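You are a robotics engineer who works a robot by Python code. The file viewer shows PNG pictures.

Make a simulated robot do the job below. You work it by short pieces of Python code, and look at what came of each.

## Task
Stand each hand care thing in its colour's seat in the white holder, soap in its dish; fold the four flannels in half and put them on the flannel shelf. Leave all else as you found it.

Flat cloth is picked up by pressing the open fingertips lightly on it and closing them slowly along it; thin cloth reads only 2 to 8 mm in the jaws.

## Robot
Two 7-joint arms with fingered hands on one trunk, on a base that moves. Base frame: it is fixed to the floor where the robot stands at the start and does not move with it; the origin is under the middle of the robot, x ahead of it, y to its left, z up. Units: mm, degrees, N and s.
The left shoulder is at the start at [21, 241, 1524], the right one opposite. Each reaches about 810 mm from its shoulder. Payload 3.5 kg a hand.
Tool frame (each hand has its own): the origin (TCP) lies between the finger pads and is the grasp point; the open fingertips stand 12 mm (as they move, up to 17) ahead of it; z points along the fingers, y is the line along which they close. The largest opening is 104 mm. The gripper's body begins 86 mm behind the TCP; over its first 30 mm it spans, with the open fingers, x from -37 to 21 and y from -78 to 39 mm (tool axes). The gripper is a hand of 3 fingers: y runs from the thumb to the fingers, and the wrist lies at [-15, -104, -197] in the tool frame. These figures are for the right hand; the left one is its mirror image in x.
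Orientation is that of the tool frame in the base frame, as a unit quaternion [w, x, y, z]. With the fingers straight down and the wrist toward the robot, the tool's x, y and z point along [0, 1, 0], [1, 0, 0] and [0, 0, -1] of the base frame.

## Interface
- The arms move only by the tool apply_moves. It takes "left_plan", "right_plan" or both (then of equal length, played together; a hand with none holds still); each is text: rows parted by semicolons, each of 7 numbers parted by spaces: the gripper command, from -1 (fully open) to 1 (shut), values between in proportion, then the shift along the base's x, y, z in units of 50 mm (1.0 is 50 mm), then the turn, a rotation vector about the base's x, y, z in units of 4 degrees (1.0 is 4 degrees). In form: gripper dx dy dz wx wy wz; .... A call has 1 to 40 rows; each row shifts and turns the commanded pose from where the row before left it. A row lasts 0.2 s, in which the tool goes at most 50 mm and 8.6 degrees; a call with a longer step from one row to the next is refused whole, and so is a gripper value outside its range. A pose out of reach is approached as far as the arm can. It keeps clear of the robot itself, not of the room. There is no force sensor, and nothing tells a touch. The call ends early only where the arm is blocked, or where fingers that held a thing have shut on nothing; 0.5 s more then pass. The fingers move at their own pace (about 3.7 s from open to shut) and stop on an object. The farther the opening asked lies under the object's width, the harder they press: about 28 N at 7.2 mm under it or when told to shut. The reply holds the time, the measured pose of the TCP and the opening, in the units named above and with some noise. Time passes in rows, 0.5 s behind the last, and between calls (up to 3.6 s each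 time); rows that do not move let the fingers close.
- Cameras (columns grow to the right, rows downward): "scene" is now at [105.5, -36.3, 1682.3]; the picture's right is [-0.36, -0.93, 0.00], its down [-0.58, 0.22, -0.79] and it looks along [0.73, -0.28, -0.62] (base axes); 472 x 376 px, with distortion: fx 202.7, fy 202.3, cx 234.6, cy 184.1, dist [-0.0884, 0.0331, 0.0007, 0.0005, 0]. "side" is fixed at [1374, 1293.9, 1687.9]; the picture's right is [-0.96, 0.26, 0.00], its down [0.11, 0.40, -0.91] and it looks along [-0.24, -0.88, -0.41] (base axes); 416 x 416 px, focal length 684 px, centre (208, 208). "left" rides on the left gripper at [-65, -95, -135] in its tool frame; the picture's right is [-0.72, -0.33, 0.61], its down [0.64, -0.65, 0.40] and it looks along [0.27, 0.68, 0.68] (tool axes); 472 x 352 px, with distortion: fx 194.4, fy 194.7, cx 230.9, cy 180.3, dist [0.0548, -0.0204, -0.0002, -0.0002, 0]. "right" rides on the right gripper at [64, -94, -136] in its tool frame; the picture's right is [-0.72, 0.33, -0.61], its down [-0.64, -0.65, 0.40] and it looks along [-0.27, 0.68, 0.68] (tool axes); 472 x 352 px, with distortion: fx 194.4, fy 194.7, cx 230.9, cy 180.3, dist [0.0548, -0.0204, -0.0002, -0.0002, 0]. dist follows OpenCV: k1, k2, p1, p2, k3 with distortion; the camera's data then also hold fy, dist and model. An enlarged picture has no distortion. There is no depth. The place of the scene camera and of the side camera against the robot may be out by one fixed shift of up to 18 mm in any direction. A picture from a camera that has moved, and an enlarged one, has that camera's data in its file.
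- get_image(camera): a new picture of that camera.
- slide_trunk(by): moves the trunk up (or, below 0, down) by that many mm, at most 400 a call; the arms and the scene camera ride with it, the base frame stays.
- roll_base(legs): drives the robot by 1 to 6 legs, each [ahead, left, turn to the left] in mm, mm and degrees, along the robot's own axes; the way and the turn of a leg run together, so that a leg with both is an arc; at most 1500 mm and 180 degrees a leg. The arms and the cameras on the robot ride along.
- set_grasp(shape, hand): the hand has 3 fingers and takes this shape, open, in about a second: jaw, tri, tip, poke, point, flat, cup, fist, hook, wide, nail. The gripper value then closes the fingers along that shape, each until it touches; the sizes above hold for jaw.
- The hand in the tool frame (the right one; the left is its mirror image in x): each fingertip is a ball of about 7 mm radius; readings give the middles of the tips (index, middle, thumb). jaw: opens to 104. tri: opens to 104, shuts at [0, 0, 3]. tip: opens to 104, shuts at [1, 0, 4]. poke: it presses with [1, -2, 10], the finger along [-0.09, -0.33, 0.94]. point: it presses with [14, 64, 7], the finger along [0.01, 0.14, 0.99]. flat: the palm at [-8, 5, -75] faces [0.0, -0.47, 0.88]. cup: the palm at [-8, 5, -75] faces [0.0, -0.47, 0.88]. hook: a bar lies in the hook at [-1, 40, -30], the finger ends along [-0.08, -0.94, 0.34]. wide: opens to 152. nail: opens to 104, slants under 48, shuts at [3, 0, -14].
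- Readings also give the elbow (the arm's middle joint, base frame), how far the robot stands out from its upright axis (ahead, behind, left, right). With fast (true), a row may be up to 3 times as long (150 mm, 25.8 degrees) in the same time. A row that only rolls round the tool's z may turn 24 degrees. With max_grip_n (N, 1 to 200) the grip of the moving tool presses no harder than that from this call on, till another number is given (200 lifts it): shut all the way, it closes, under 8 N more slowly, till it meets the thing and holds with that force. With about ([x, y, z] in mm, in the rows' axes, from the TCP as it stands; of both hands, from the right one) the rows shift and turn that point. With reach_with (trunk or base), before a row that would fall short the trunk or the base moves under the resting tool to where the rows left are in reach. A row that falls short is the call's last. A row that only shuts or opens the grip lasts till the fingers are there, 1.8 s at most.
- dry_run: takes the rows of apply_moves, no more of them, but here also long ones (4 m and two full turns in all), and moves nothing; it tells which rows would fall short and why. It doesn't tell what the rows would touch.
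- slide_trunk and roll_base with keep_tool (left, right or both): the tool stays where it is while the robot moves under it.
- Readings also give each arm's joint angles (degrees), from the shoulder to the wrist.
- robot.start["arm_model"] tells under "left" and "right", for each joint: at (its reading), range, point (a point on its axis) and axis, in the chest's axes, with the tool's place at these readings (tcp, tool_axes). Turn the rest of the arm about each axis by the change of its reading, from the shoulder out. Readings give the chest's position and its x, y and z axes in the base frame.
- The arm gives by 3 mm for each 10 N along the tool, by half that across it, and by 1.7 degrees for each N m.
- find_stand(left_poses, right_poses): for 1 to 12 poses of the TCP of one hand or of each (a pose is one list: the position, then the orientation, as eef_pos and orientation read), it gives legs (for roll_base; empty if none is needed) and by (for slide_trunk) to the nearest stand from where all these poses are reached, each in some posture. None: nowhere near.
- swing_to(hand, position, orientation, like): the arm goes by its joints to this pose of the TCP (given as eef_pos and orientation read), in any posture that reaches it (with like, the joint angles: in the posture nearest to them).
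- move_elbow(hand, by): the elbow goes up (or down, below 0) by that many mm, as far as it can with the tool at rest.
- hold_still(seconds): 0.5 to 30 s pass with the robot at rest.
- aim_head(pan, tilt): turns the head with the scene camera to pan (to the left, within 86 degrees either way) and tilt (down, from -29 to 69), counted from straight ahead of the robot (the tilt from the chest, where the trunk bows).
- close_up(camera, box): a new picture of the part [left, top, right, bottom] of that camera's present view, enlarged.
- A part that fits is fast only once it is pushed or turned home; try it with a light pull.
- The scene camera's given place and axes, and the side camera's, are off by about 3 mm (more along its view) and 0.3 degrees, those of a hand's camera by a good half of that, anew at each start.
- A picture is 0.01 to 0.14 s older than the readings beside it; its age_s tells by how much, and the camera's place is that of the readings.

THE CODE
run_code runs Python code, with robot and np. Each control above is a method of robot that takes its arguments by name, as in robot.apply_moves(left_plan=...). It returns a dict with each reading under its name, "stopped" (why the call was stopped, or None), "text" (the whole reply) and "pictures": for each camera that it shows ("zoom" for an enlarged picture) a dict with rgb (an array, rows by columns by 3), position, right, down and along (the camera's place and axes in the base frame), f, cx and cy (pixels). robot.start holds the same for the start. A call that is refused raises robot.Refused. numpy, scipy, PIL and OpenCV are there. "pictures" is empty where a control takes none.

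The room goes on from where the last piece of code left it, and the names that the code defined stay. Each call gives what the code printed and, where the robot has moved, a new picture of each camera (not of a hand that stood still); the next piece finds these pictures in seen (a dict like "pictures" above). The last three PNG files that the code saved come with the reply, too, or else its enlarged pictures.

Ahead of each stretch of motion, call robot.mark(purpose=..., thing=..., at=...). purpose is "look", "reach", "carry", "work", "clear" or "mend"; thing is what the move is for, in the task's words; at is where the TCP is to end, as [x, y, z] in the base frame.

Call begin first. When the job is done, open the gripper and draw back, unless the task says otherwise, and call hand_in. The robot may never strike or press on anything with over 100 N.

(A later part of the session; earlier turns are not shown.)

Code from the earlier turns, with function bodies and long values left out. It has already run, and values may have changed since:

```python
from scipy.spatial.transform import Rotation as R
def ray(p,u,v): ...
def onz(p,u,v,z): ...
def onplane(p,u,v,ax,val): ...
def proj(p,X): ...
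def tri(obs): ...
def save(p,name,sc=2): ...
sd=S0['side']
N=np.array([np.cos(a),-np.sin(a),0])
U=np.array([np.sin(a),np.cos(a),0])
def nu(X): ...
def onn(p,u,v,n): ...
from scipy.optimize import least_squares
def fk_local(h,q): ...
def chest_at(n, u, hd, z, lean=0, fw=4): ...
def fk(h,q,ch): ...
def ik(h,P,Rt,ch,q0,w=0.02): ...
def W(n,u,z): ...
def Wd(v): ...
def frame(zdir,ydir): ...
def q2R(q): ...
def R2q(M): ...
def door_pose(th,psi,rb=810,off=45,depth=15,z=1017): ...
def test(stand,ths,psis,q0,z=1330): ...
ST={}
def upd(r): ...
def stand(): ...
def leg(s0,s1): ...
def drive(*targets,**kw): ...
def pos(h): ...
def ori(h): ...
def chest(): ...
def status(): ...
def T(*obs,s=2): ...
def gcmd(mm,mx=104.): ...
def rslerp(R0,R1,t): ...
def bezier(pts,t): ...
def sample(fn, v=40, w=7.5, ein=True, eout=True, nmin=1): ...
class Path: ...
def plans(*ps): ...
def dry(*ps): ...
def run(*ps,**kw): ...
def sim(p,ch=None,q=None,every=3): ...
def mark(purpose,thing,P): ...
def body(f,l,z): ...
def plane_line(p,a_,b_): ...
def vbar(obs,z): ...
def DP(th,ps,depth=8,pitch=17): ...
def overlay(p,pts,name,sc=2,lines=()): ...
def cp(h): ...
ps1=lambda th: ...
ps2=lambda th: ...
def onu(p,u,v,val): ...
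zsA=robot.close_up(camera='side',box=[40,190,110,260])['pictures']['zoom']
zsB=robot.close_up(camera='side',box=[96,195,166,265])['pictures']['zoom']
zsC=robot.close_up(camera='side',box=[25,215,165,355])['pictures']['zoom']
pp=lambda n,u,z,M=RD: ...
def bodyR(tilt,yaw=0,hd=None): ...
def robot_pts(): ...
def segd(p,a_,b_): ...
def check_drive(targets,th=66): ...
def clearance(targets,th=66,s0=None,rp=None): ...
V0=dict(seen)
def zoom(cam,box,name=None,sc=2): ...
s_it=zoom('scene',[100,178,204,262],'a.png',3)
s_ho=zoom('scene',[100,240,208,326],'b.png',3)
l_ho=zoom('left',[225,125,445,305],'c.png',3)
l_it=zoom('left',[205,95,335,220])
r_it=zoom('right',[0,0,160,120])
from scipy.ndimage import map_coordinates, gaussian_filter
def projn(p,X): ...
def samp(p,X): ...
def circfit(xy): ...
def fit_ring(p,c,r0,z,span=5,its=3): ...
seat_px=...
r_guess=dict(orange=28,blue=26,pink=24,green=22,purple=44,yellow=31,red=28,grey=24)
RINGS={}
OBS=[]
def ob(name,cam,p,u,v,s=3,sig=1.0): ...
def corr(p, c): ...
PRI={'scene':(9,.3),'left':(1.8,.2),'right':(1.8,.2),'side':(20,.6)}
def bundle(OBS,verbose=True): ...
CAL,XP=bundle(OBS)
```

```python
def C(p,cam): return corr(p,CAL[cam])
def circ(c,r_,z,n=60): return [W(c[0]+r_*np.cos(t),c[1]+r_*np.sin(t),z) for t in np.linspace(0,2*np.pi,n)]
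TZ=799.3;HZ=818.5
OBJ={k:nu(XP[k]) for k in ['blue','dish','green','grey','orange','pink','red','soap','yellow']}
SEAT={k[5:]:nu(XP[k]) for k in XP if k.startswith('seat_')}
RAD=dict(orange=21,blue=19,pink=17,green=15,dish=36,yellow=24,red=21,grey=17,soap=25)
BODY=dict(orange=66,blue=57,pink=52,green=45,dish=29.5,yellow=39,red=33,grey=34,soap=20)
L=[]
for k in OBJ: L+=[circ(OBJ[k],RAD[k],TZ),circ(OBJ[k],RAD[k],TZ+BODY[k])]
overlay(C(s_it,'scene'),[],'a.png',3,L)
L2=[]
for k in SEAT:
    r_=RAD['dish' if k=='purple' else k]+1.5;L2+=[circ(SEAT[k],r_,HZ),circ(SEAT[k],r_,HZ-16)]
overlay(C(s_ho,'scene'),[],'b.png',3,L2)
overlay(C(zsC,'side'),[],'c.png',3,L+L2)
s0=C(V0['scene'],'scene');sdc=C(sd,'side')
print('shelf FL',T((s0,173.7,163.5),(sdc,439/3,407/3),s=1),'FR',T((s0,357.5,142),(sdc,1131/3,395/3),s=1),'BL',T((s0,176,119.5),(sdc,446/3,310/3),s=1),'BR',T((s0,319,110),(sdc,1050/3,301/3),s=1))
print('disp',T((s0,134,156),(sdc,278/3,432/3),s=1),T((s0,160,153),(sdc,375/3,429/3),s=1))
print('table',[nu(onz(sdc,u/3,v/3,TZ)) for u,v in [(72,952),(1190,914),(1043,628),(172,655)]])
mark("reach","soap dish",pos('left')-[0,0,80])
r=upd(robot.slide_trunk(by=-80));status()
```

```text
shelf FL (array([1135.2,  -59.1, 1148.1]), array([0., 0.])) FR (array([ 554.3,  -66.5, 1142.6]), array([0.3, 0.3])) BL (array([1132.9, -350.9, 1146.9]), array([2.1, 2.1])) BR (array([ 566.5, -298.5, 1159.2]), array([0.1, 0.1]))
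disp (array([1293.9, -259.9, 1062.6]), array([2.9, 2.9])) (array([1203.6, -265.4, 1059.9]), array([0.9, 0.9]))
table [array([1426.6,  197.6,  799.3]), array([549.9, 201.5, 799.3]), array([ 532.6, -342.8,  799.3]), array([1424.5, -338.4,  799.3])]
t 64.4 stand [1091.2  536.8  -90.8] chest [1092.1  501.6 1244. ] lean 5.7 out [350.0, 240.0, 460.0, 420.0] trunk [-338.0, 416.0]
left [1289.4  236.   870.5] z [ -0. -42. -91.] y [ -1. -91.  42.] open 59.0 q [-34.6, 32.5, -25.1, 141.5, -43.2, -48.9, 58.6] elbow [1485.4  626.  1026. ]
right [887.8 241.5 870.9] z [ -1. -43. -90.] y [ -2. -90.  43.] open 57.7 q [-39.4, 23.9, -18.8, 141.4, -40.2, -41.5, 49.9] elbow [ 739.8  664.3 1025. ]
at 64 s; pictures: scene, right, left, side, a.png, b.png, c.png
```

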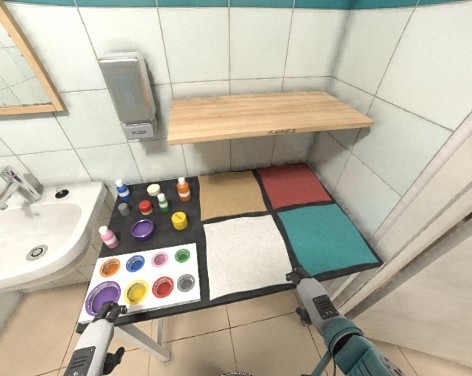

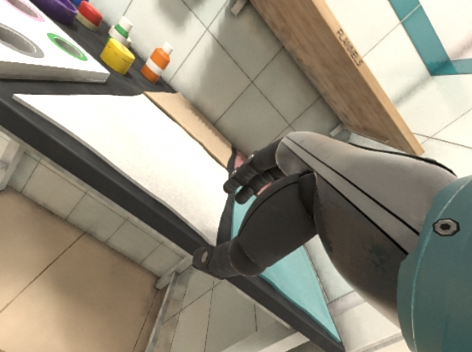

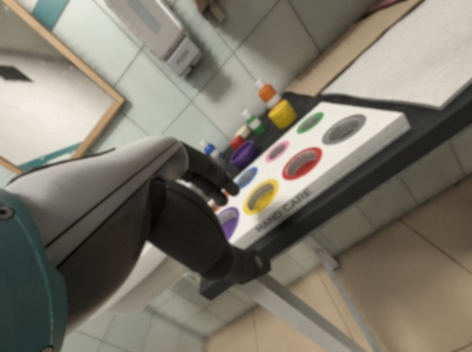

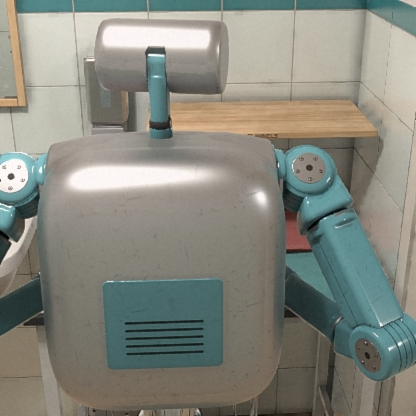

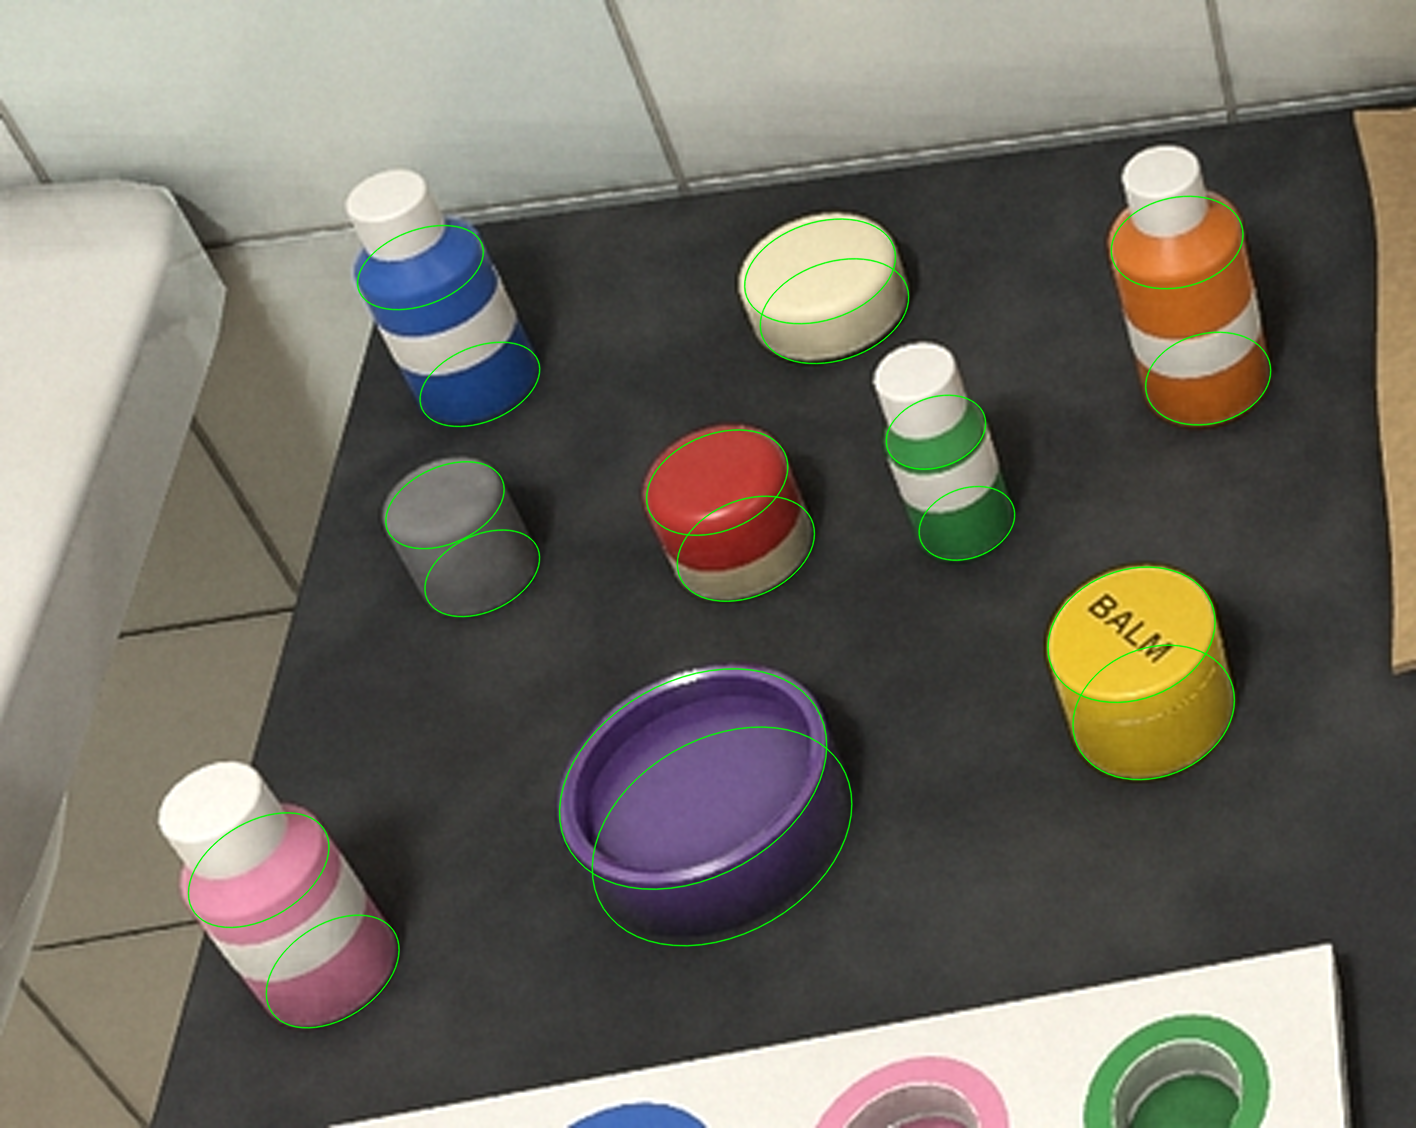

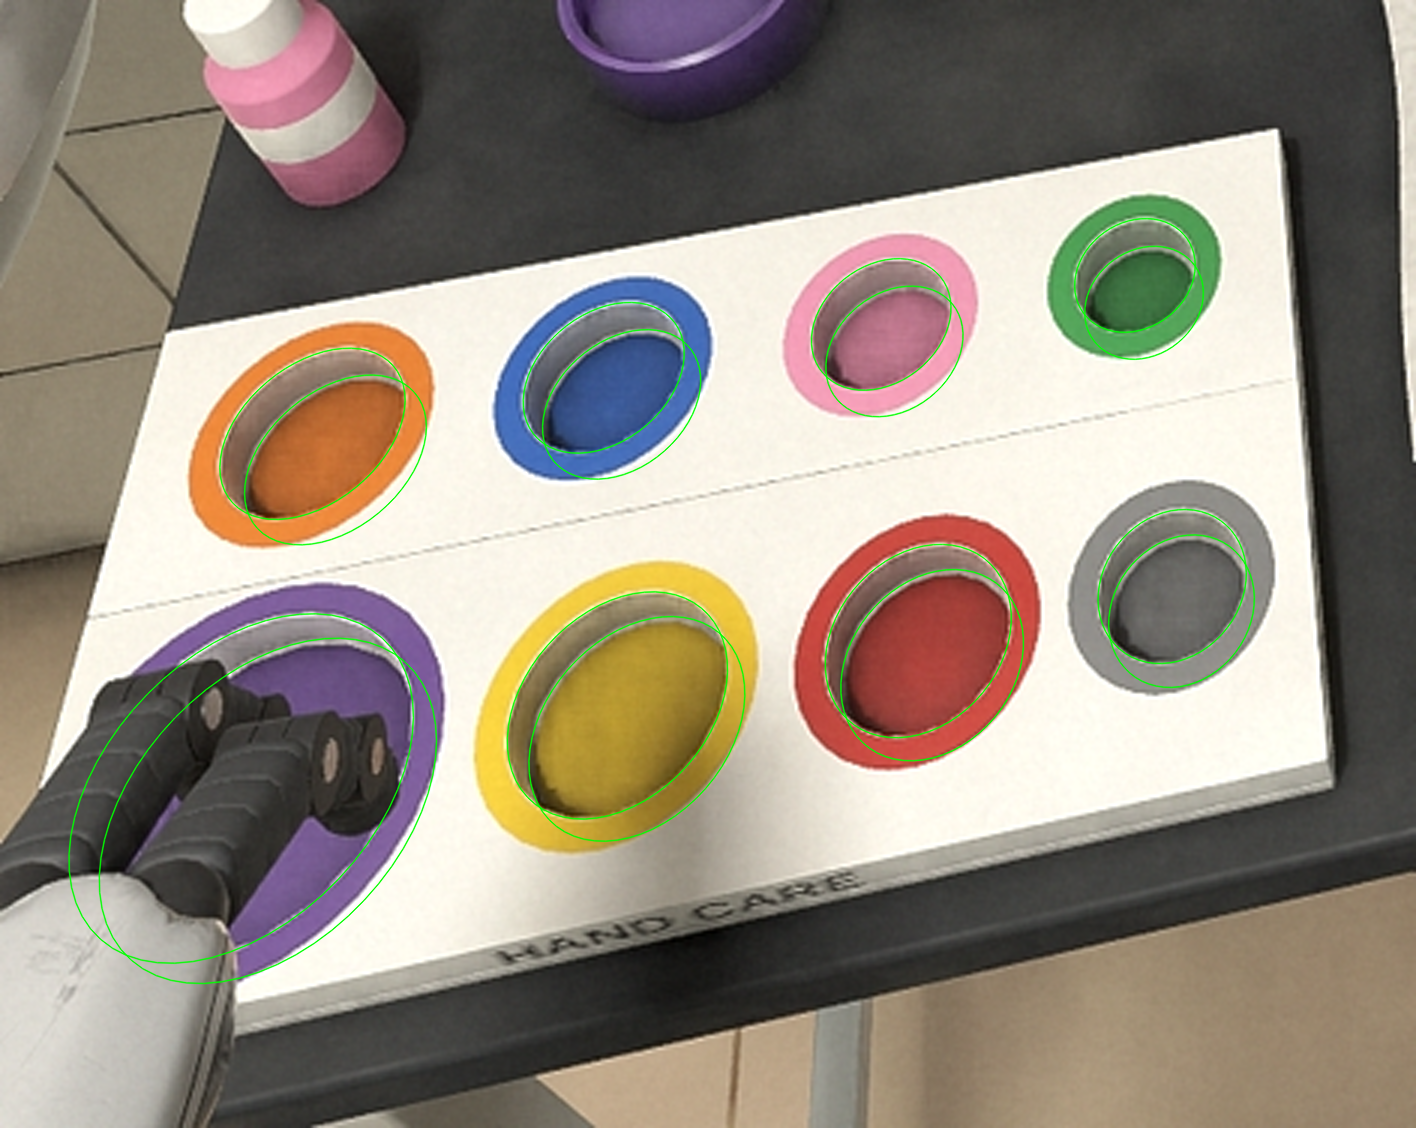

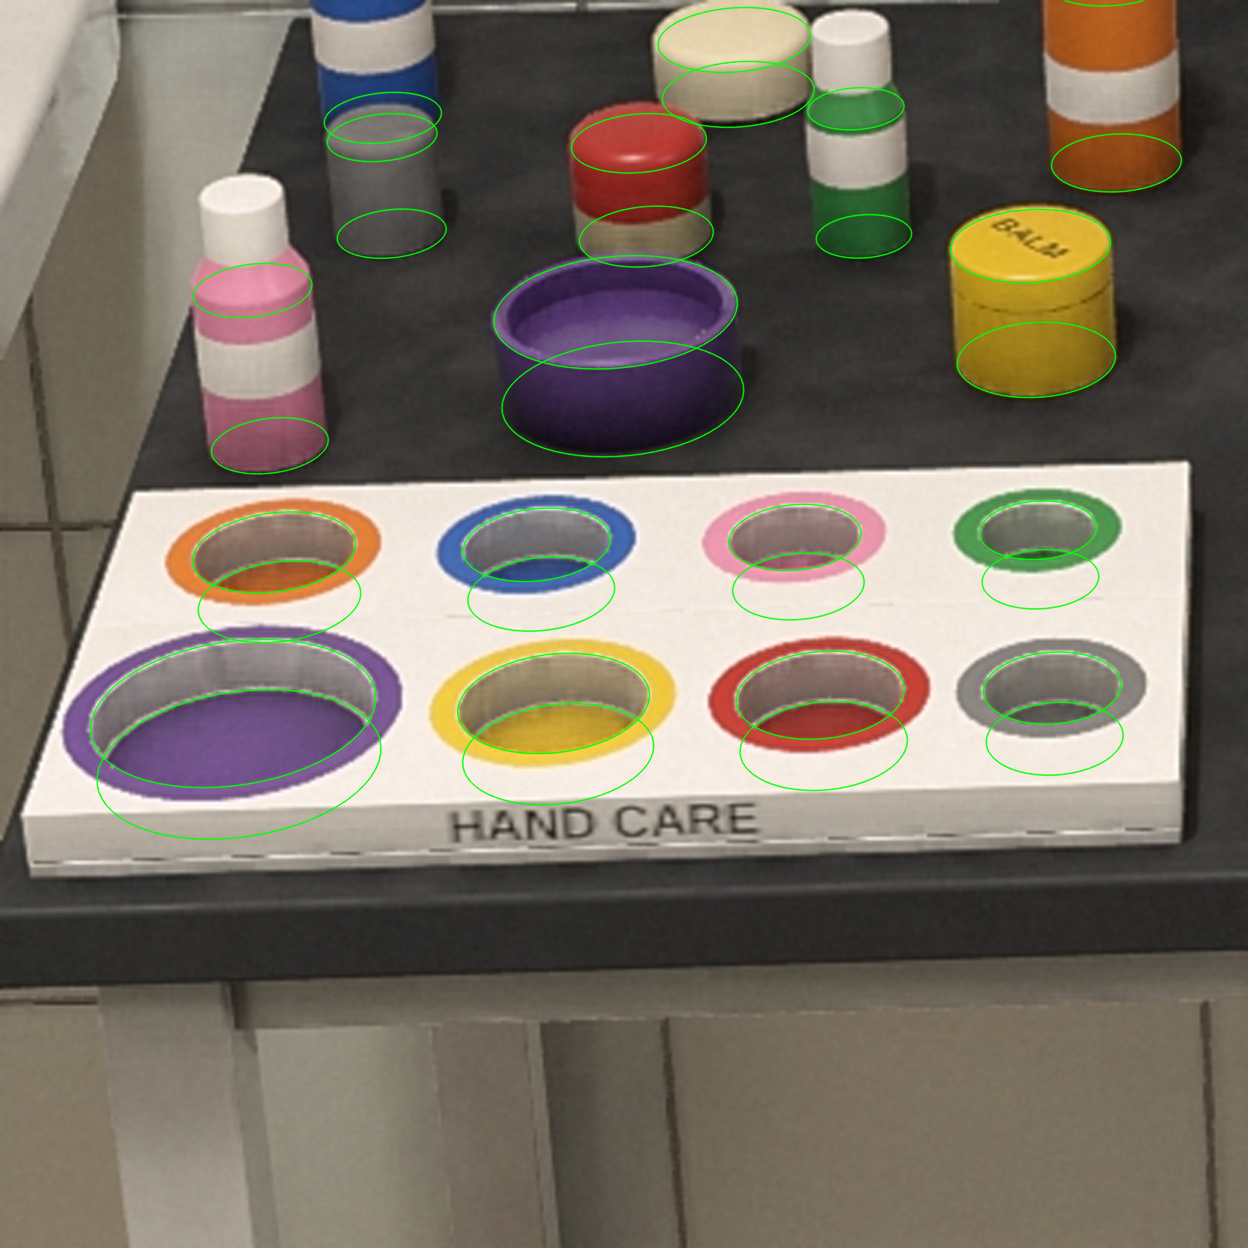

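```python
RR={k:RAD['dish' if k=='purple' else k]+8.3 for k in SEAT}
def box_for(p,pts,m=6,W_=472,H_=None):
    H_=p['rgb'].shape[0];W_=p['rgb'].shape[1]
    uv=projn(p,pts);l,t=uv.min(0)-m;r_,b=uv.max(0)+m
    return [max(0,int(l)),max(0,int(t)),min(W_,int(r_)+1),min(H_,int(b)+1)]
VIEWS=[]
def ring_obs(cam,tag,name=None,keys=None,minn=45):
    p=robot.get_image(camera=cam)['pictures'][cam];pc=C(p,cam)
    keys=keys or list(SEAT)
    pts=np.vstack([circ(SEAT[k],RR[k],HZ,12) for k in keys])
    z=zoom(cam,box_for(pc,pts),name,2);zc=C(z,cam);out={}
    for k in keys:
        f=fit_ring(zc,SEAT[k][:2],RR[k],HZ,span=6)
        if f is None or f[2]<minn or f[3]>0.3 or abs(f[1]-RR[k])>1.2: continue
        uv=proj(zc,W(*f[0],HZ));out[k]=(np.round(f[0]-SEAT[k][:2],1).tolist(),round(float(f[1]-RR[k]),1),f[2])
        VIEWS.append((tag,'seat_'+k,cam,z,uv,0.3 if f[2]>70 else 0.6))
    print(cam,out);return z
for cam in('scene','left','right'): ring_obs(cam,'s1')
def VR(yaw=0,tilt=0):
    # vertical tool; yaw>0 turns the fingers toward +n (robot's left)
    return bodyR(tilt,yaw,-90)
ch=chest_at(945,372,-90,1244,5.7,35)
q=ST['left_joint angles']
for nm,P,yw in [('dish',(1288,-70,826),15),('seat',(1372,134,828),15),('yel',(1164,-86,830),-10),('seat',(1286,135,832),-10),('grey',(1371,-184,828),-10),('seat',(1153,136,832),-30),('soap',(1268,-278,819),10),('blue',(1384,-268,852),15),('orange',(1142,-219,860),-25),('seat',(1373,49,862),-10)]:
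    q,e,er=ik('left',W(*P),VR(yw),ch,q);pts=fk('left',q,ch)[2];print(nm,np.round(q),round(e),np.round(nu(pts[3])),np.round(nu(pts[5])))
```

```text
scene {'blue': ([-0.1, -0.7], 0.4, 90), 'green': ([-0.3, -0.6], 0.4, 90), 'grey': ([-0.2, -0.6], 0.4, 90), 'orange': ([0.1, -0.8], 0.4, 90), 'pink': ([-0.2, -0.7], 0.3, 90), 'purple': ([0.3, -0.5], 0.6, 65), 'red': ([-0.2, -0.7], 0.4, 90), 'yellow': ([0.0, -0.7], 0.5, 86)}
left {'blue': ([-0.2, -0.9], -0.2, 68), 'green': ([-0.3, -0.5], -0.0, 90), 'grey': ([-0.3, -0.3], 0.3, 90), 'pink': ([-0.2, -0.6], -0.1, 90), 'red': ([-0.3, -0.4], 0.1, 90), 'yellow': ([-0.2, -0.5], 0.1, 85)}
right {'green': ([-1.7, 0.3], -0.2, 77), 'grey': ([-1.7, -0.0], -0.3, 53)}
dish [  4.  41. -14. 113.  15. -69.  43.] 0 [1377.  295. 1008.] [1276.   35. 1023.]
seat [-52.  34.  28. 132.  25. -47.  27.] 0 [1363.  511. 1091.] [1360.  239. 1025.]
yel [  9.  18. -12. 112.  14. -74.   9.] 0 [1275.  273.  956.] [1197.   14. 1027.]
seat [-45.  21.  24. 138.  39. -55. -12.] 0 [1306.  514. 1046.] [1319.  235. 1029.]
grey [ 29.  27.   7.  71.  38. -65. -26.] 0 [1325.  184. 1008.] [1404.  -84. 1025.]
seat [-36.   9.   6. 141.  29. -67. -29.] 10 [1236.  493. 1000.] [1224.  214. 1019.]
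soap [ 45.   7.   4.  53.   1. -56.   3.] 0 [1226.  104. 1030.] [1265. -173. 1016.]
blue [ 49.  18.   9.  50.   8. -58.  -4.] 0 [1281.  101. 1052.] [1372. -163. 1049.]
orange [ 36.   7.  -7.  79.  22. -73. -20.] 0 [1220.  142.  997.] [1200. -131. 1057.]
seat [ -9.  13.  42. 122.  44. -87. -34.] 0 [1271.  371.  956.] [1406.  149. 1059.]
at 64 s; pictures: 088_zoom.png, 090_zoom.png, 092_zoom.png
```

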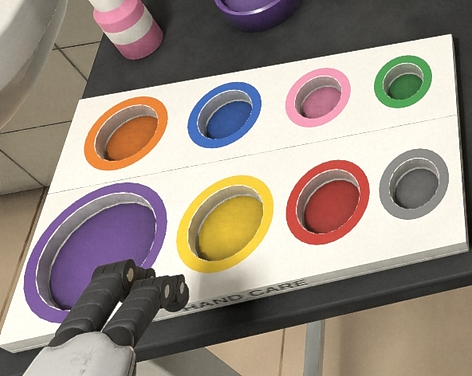

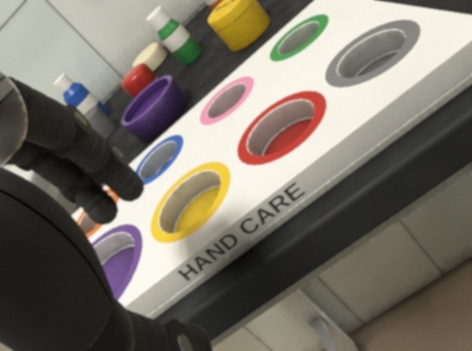

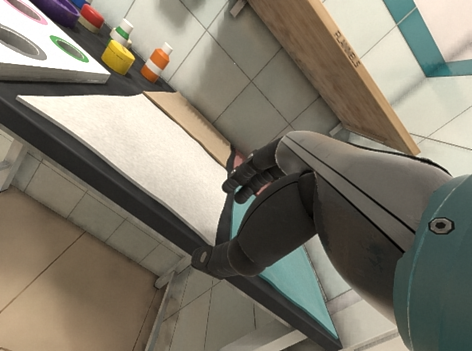

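```python
mark("reach","soap dish",W(1140,85,870))
drive((940,388,-90));status()
for cam in('scene','left','right'): ring_obs(cam,'s2')
```

```text
legs [[149.8, -150.1, 0.8]]
stand [942.5 385.2 -89.8]
t 66.3 stand [942.5 385.2 -89.8] chest [ 943.8  353.8 1243.9] lean 5.7 out [350.0, 240.0, 460.0, 420.0] trunk [-338.0, 416.0]
left [1145.6   91.7  870. ] z [  1. -42. -91.] y [  1. -91.  42.] open 59.0 q [-34.6, 32.5, -25.1, 141.5, -43.3, -48.9, 58.8] elbow [1336.   485.5 1026. ]
right [744.2  90.3 870.1] z [ -0. -43. -90.] y [ -0. -90.  43.] open 57.7 q [-39.3, 23.9, -18.9, 141.3, -40.3, -41.5, 50.1] elbow [ 589.1  510.3 1025. ]
scene {'blue': ([1.3, 0.2], 0.5, 90), 'orange': ([1.7, 0.2], 0.5, 90)}
left {'blue': ([1.9, -0.6], 0.1, 74), 'green': ([0.8, -0.3], 0.2, 50), 'orange': ([2.7, -0.8], 0.3, 89), 'red': ([1.1, 0.3], 0.5, 61)}
right {}
at 66 s; pictures: scene, right, left, side, 095_zoom.png, 097_zoom.png, 099_zoom.png
```

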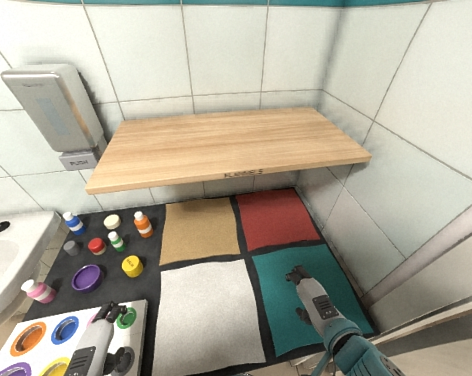

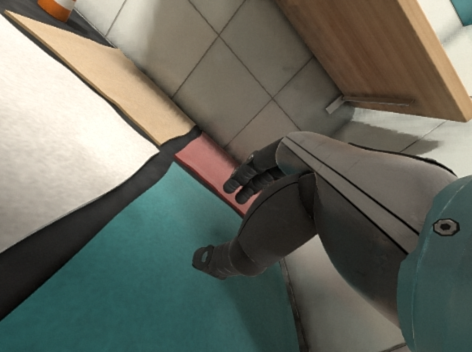

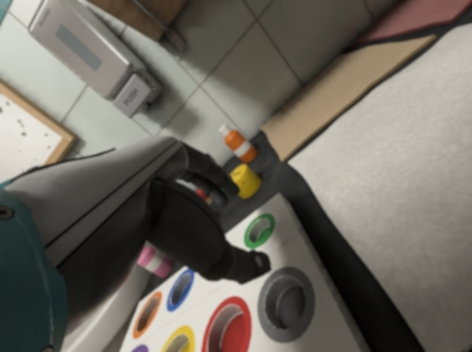

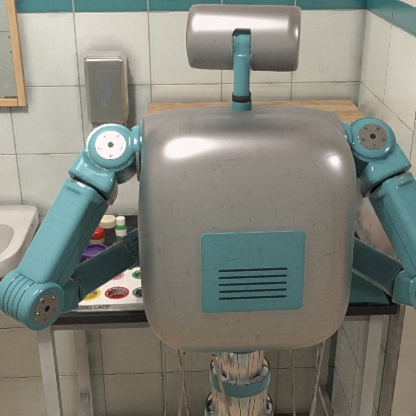

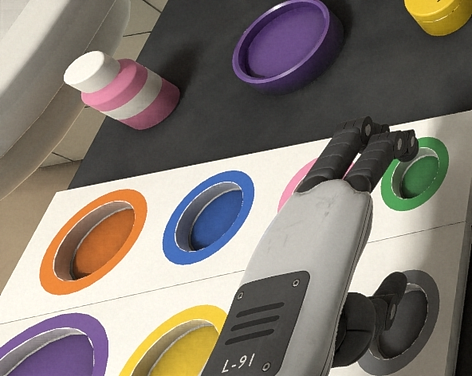

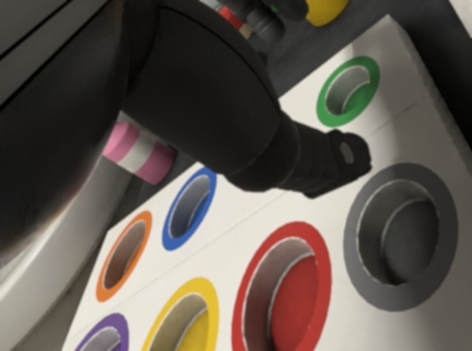

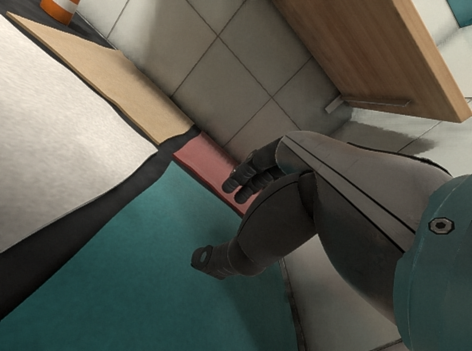

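```python
mark("look","white holder",pos('left'))
upd(robot.aim_head(pan=26,tilt=48))
P=W(1287.5,-70,868)
pl=Path('left').to(P,VR(0),g=gcmd(92),via=[W(1240,-10,900)],v=32)
r=dry(pl)
mark("reach","soap dish",P)
run(pl);status();print(ST['left_fingertips'])
for cam in('scene','left'): ring_obs(cam,'s2')
```

```text
9 rows: every row is in reach
left fingertips at the last pose, as now bent (base frame): [[1233.0, -366.0, 864.0], [1250.0, -370.0, 864.0], [1254.0, -295.0, 865.0]]
left 9 rows; at [1287.3  -69.5  867.7] err [-0.2  0.5 -0.3] rot err 0.3 open 92.6
t 70.0 stand [942.2 384.8 -89.8] chest [ 943.9  353.9 1244.6] lean 5.6 out [540.0, 240.0, 560.0, 420.0] trunk [-338.0, 416.0]
left [1287.3  -69.5  867.7] z [  -0.    0. -100.] y [   0. -100.   -0.] open 92.6 q [13.2, 54.4, -21.4, 112.9, 33.1, -62.5, 35.1] elbow [1424.5  286.4 1064. ]
right [744.2  90.1 870.3] z [ -0. -43. -90.] y [ -0. -90.  43.] open 57.7 q [-39.3, 23.9, -18.9, 141.1, -40.4, -41.4, 50.1] elbow [ 589.1  510.3 1026. ]
[[-5.5, 52.9, 3.8], [12.1, 53.6, 3.7], [-0.8, -54.1, 3.5]]
scene {'blue': ([-3.2, 1.4], 0.3, 75), 'green': ([-3.1, 1.2], 0.4, 90), 'grey': ([-3.0, 1.4], 0.5, 85), 'pink': ([-3.1, 1.3], 0.4, 90), 'red': ([-2.9, 1.4], 0.5, 90), 'yellow': ([-2.9, 1.5], 0.4, 90)}
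left {}
at 70 s; pictures: scene, left, side, 105_zoom.png, 107_zoom.png
```

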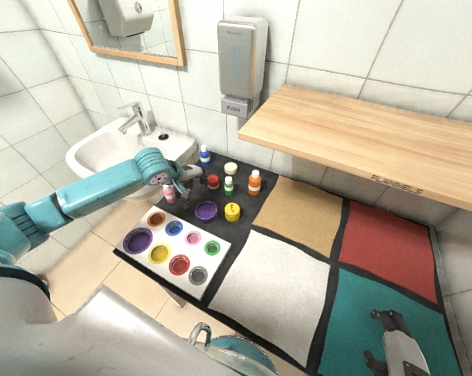

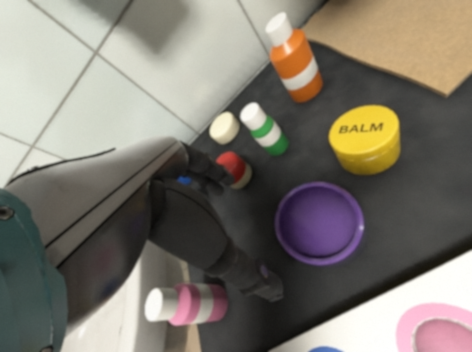

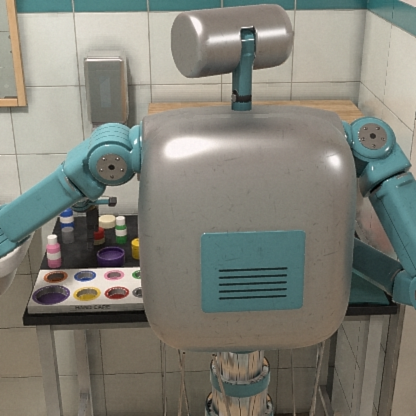

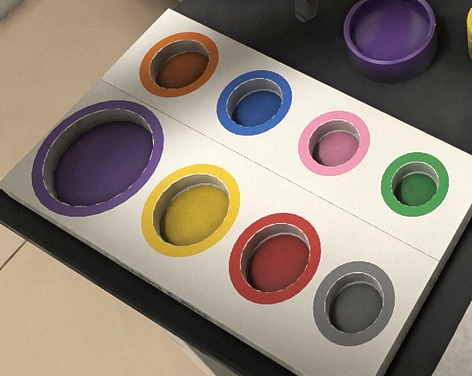

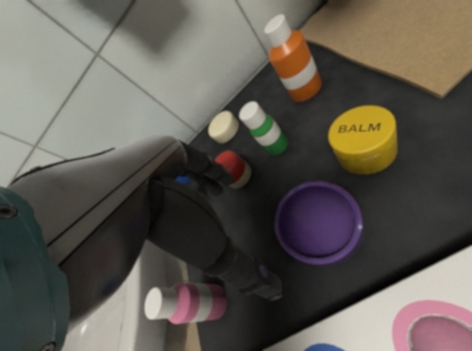

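```python
TZ=800.0
BODY=dict(orange=66,blue=58,pink=54,green=45,dish=29.5,yellow=39,red=34,grey=35,soap=21)
l3=zoom('left',[190,5,420,275]);print(l3['rgb'].shape,l3['f'],l3['cx'],l3['cy'])
def objlines(keys=None):
    L=[]
    for k in keys or OBJ: L+=[circ(OBJ[k],RAD[k],TZ),circ(OBJ[k],RAD[k],TZ+BODY[k])]
    return L
def tips(h): return [pos(h)+ori(h)@np.array(t) for t in ST[h+'_fingertips']]
def ball(p,X,r_=7):
    d=X-np.array(p['position']);d/=np.linalg.norm(d);e1=np.cross(d,[0,0,1]);e1/=np.linalg.norm(e1);e2=np.cross(d,e1)
    return [X+r_*(e1*np.cos(t)+e2*np.sin(t)) for t in np.linspace(0,2*np.pi,30)]
pc=C(l3,'left');overlay(pc,[W(*OBJ[k]) for k in OBJ],'a.png',3,objlines()+[ball(pc,X) for X in tips('left')])
s3=zoom('scene',[160,135,280,231]);pc=C(s3,'scene');overlay(pc,[W(*OBJ[k]) for k in OBJ],'b.png',3,objlines()+[ball(pc,X) for X in tips('left')])
l3b=zoom('left',[185,145,265,205]);pc=C(l3b,'left');overlay(pc,[],'c.png',2,[ball(pc,X) for X in tips('left')])
TIPS3=tips('left')
```

```text
(351, 472, 3) 259.2 153.5 226.3
at 70 s; pictures: a.png, b.png, c.png
```

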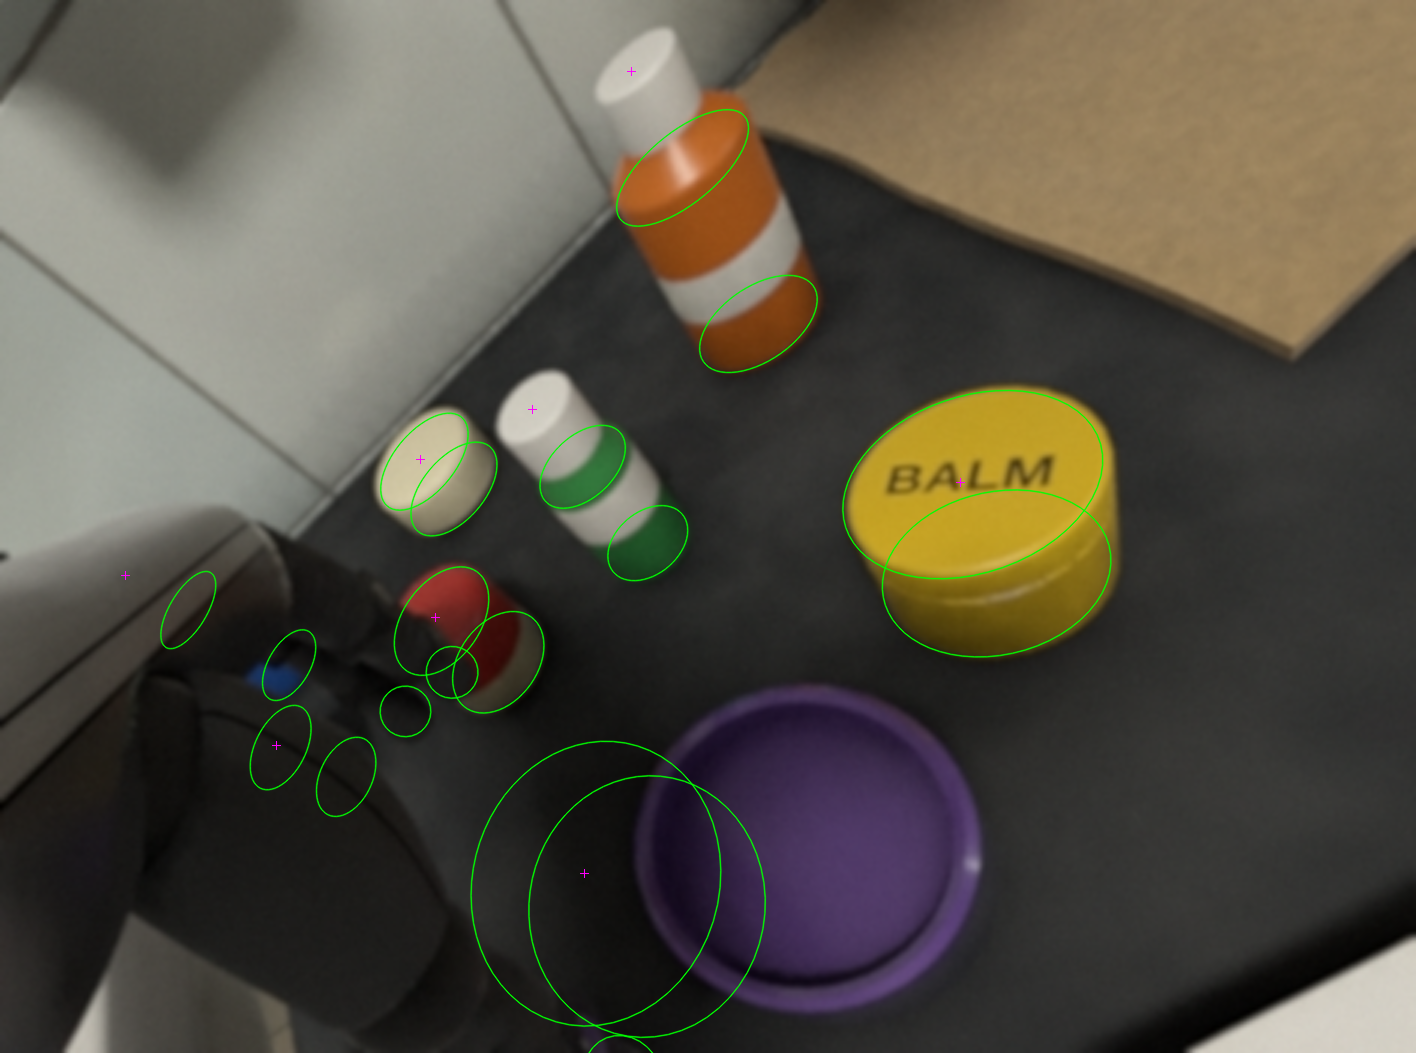

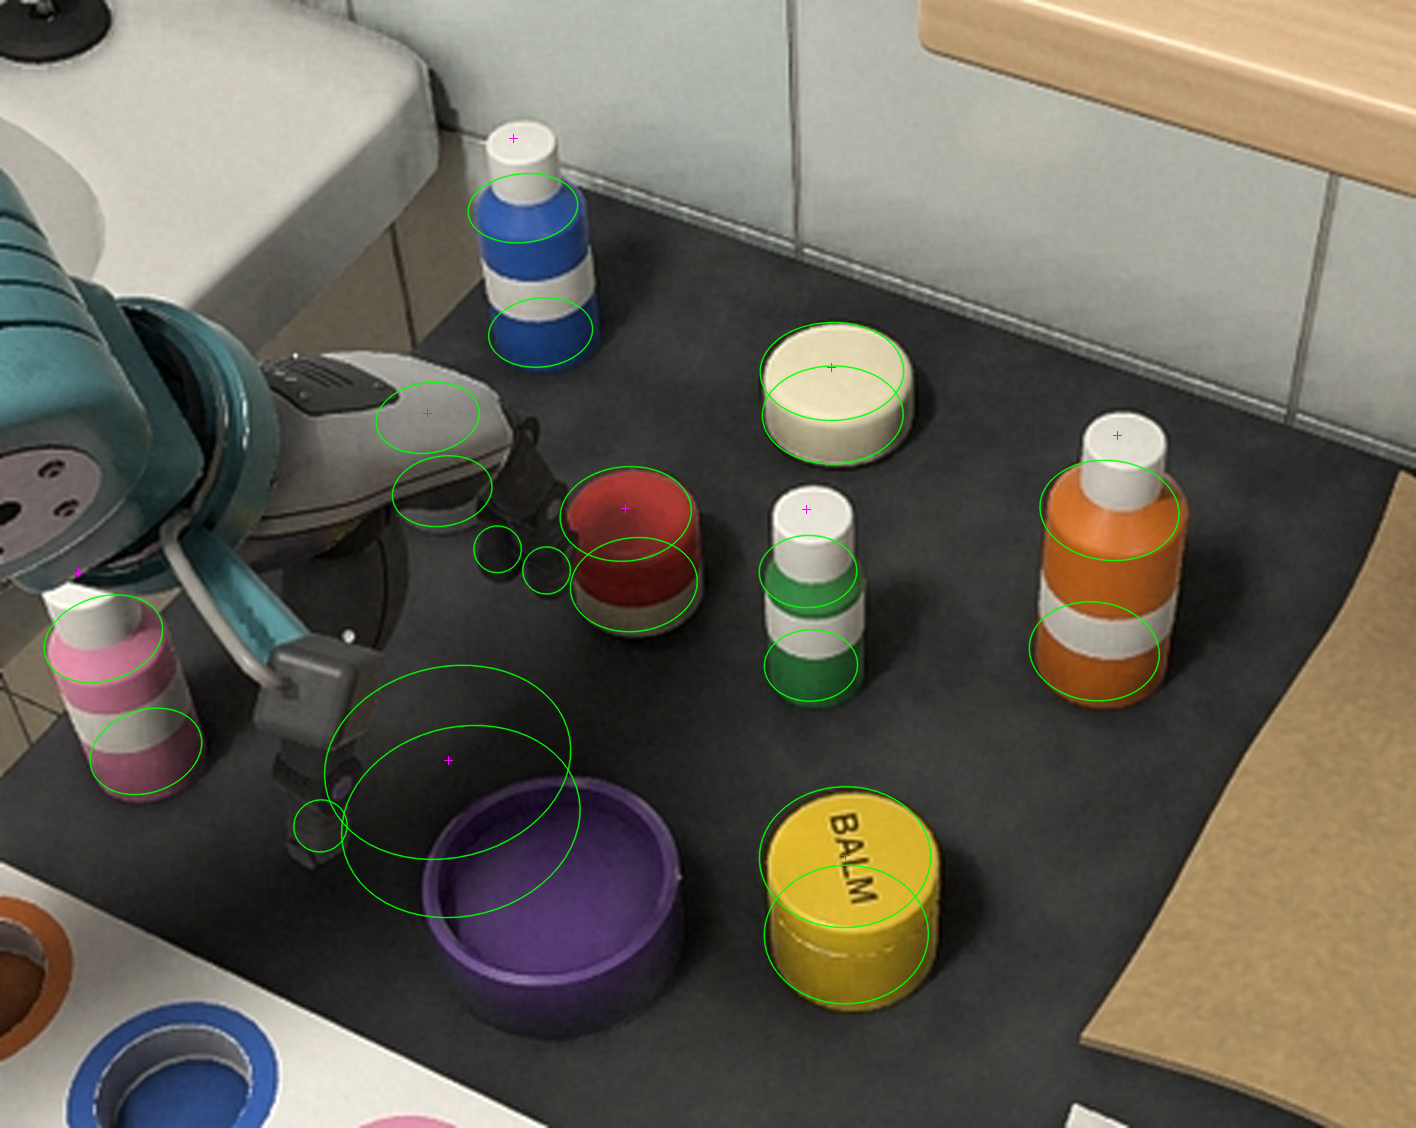

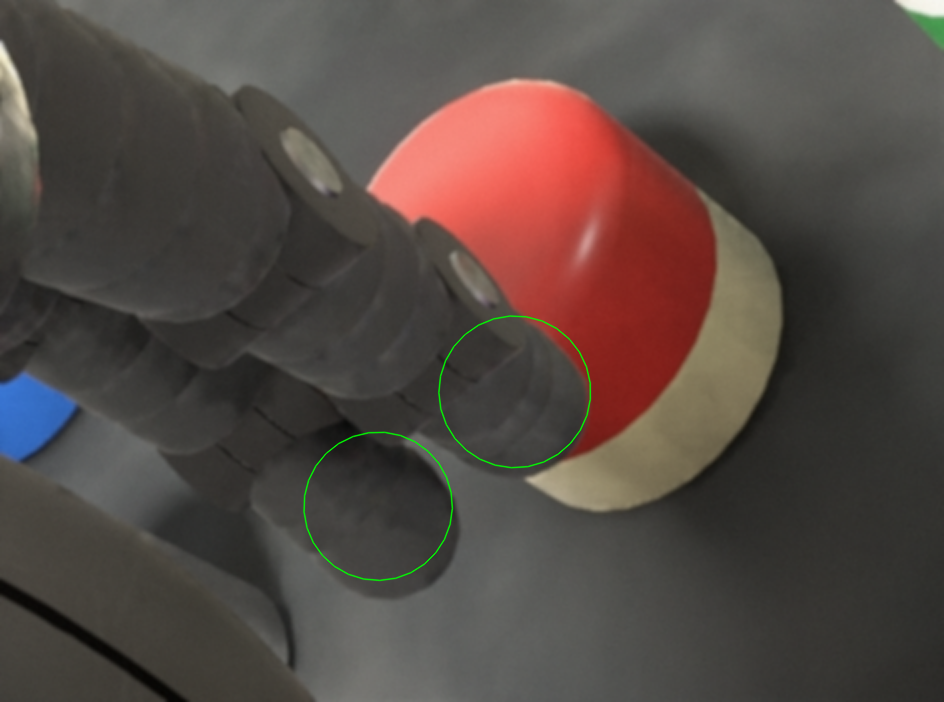

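```python
z95=[v for v in VIEWS if v[0]=='s2' and v[2]=='scene'][0][3]
overlay(C(z95,'scene'),[],'a.png',2,objlines())
print('dish now',T((C(l3,'left'),808,848),(C(s3,'scene'),551,880),s=3), nu(onz(C(l3,'left'),808/3,848/3,829.5)))
s3b=zoom('scene',[160,135,280,231],'b.png',2)
zoom('side',[40,190,150,300],'c.png',2);
```

```text
dish now (array([1238.4,  -45.9,  828.2]), array([2., 2.])) [1239.   -43.4  829.5]
at 70 s; pictures: a.png, b.png, c.png
```

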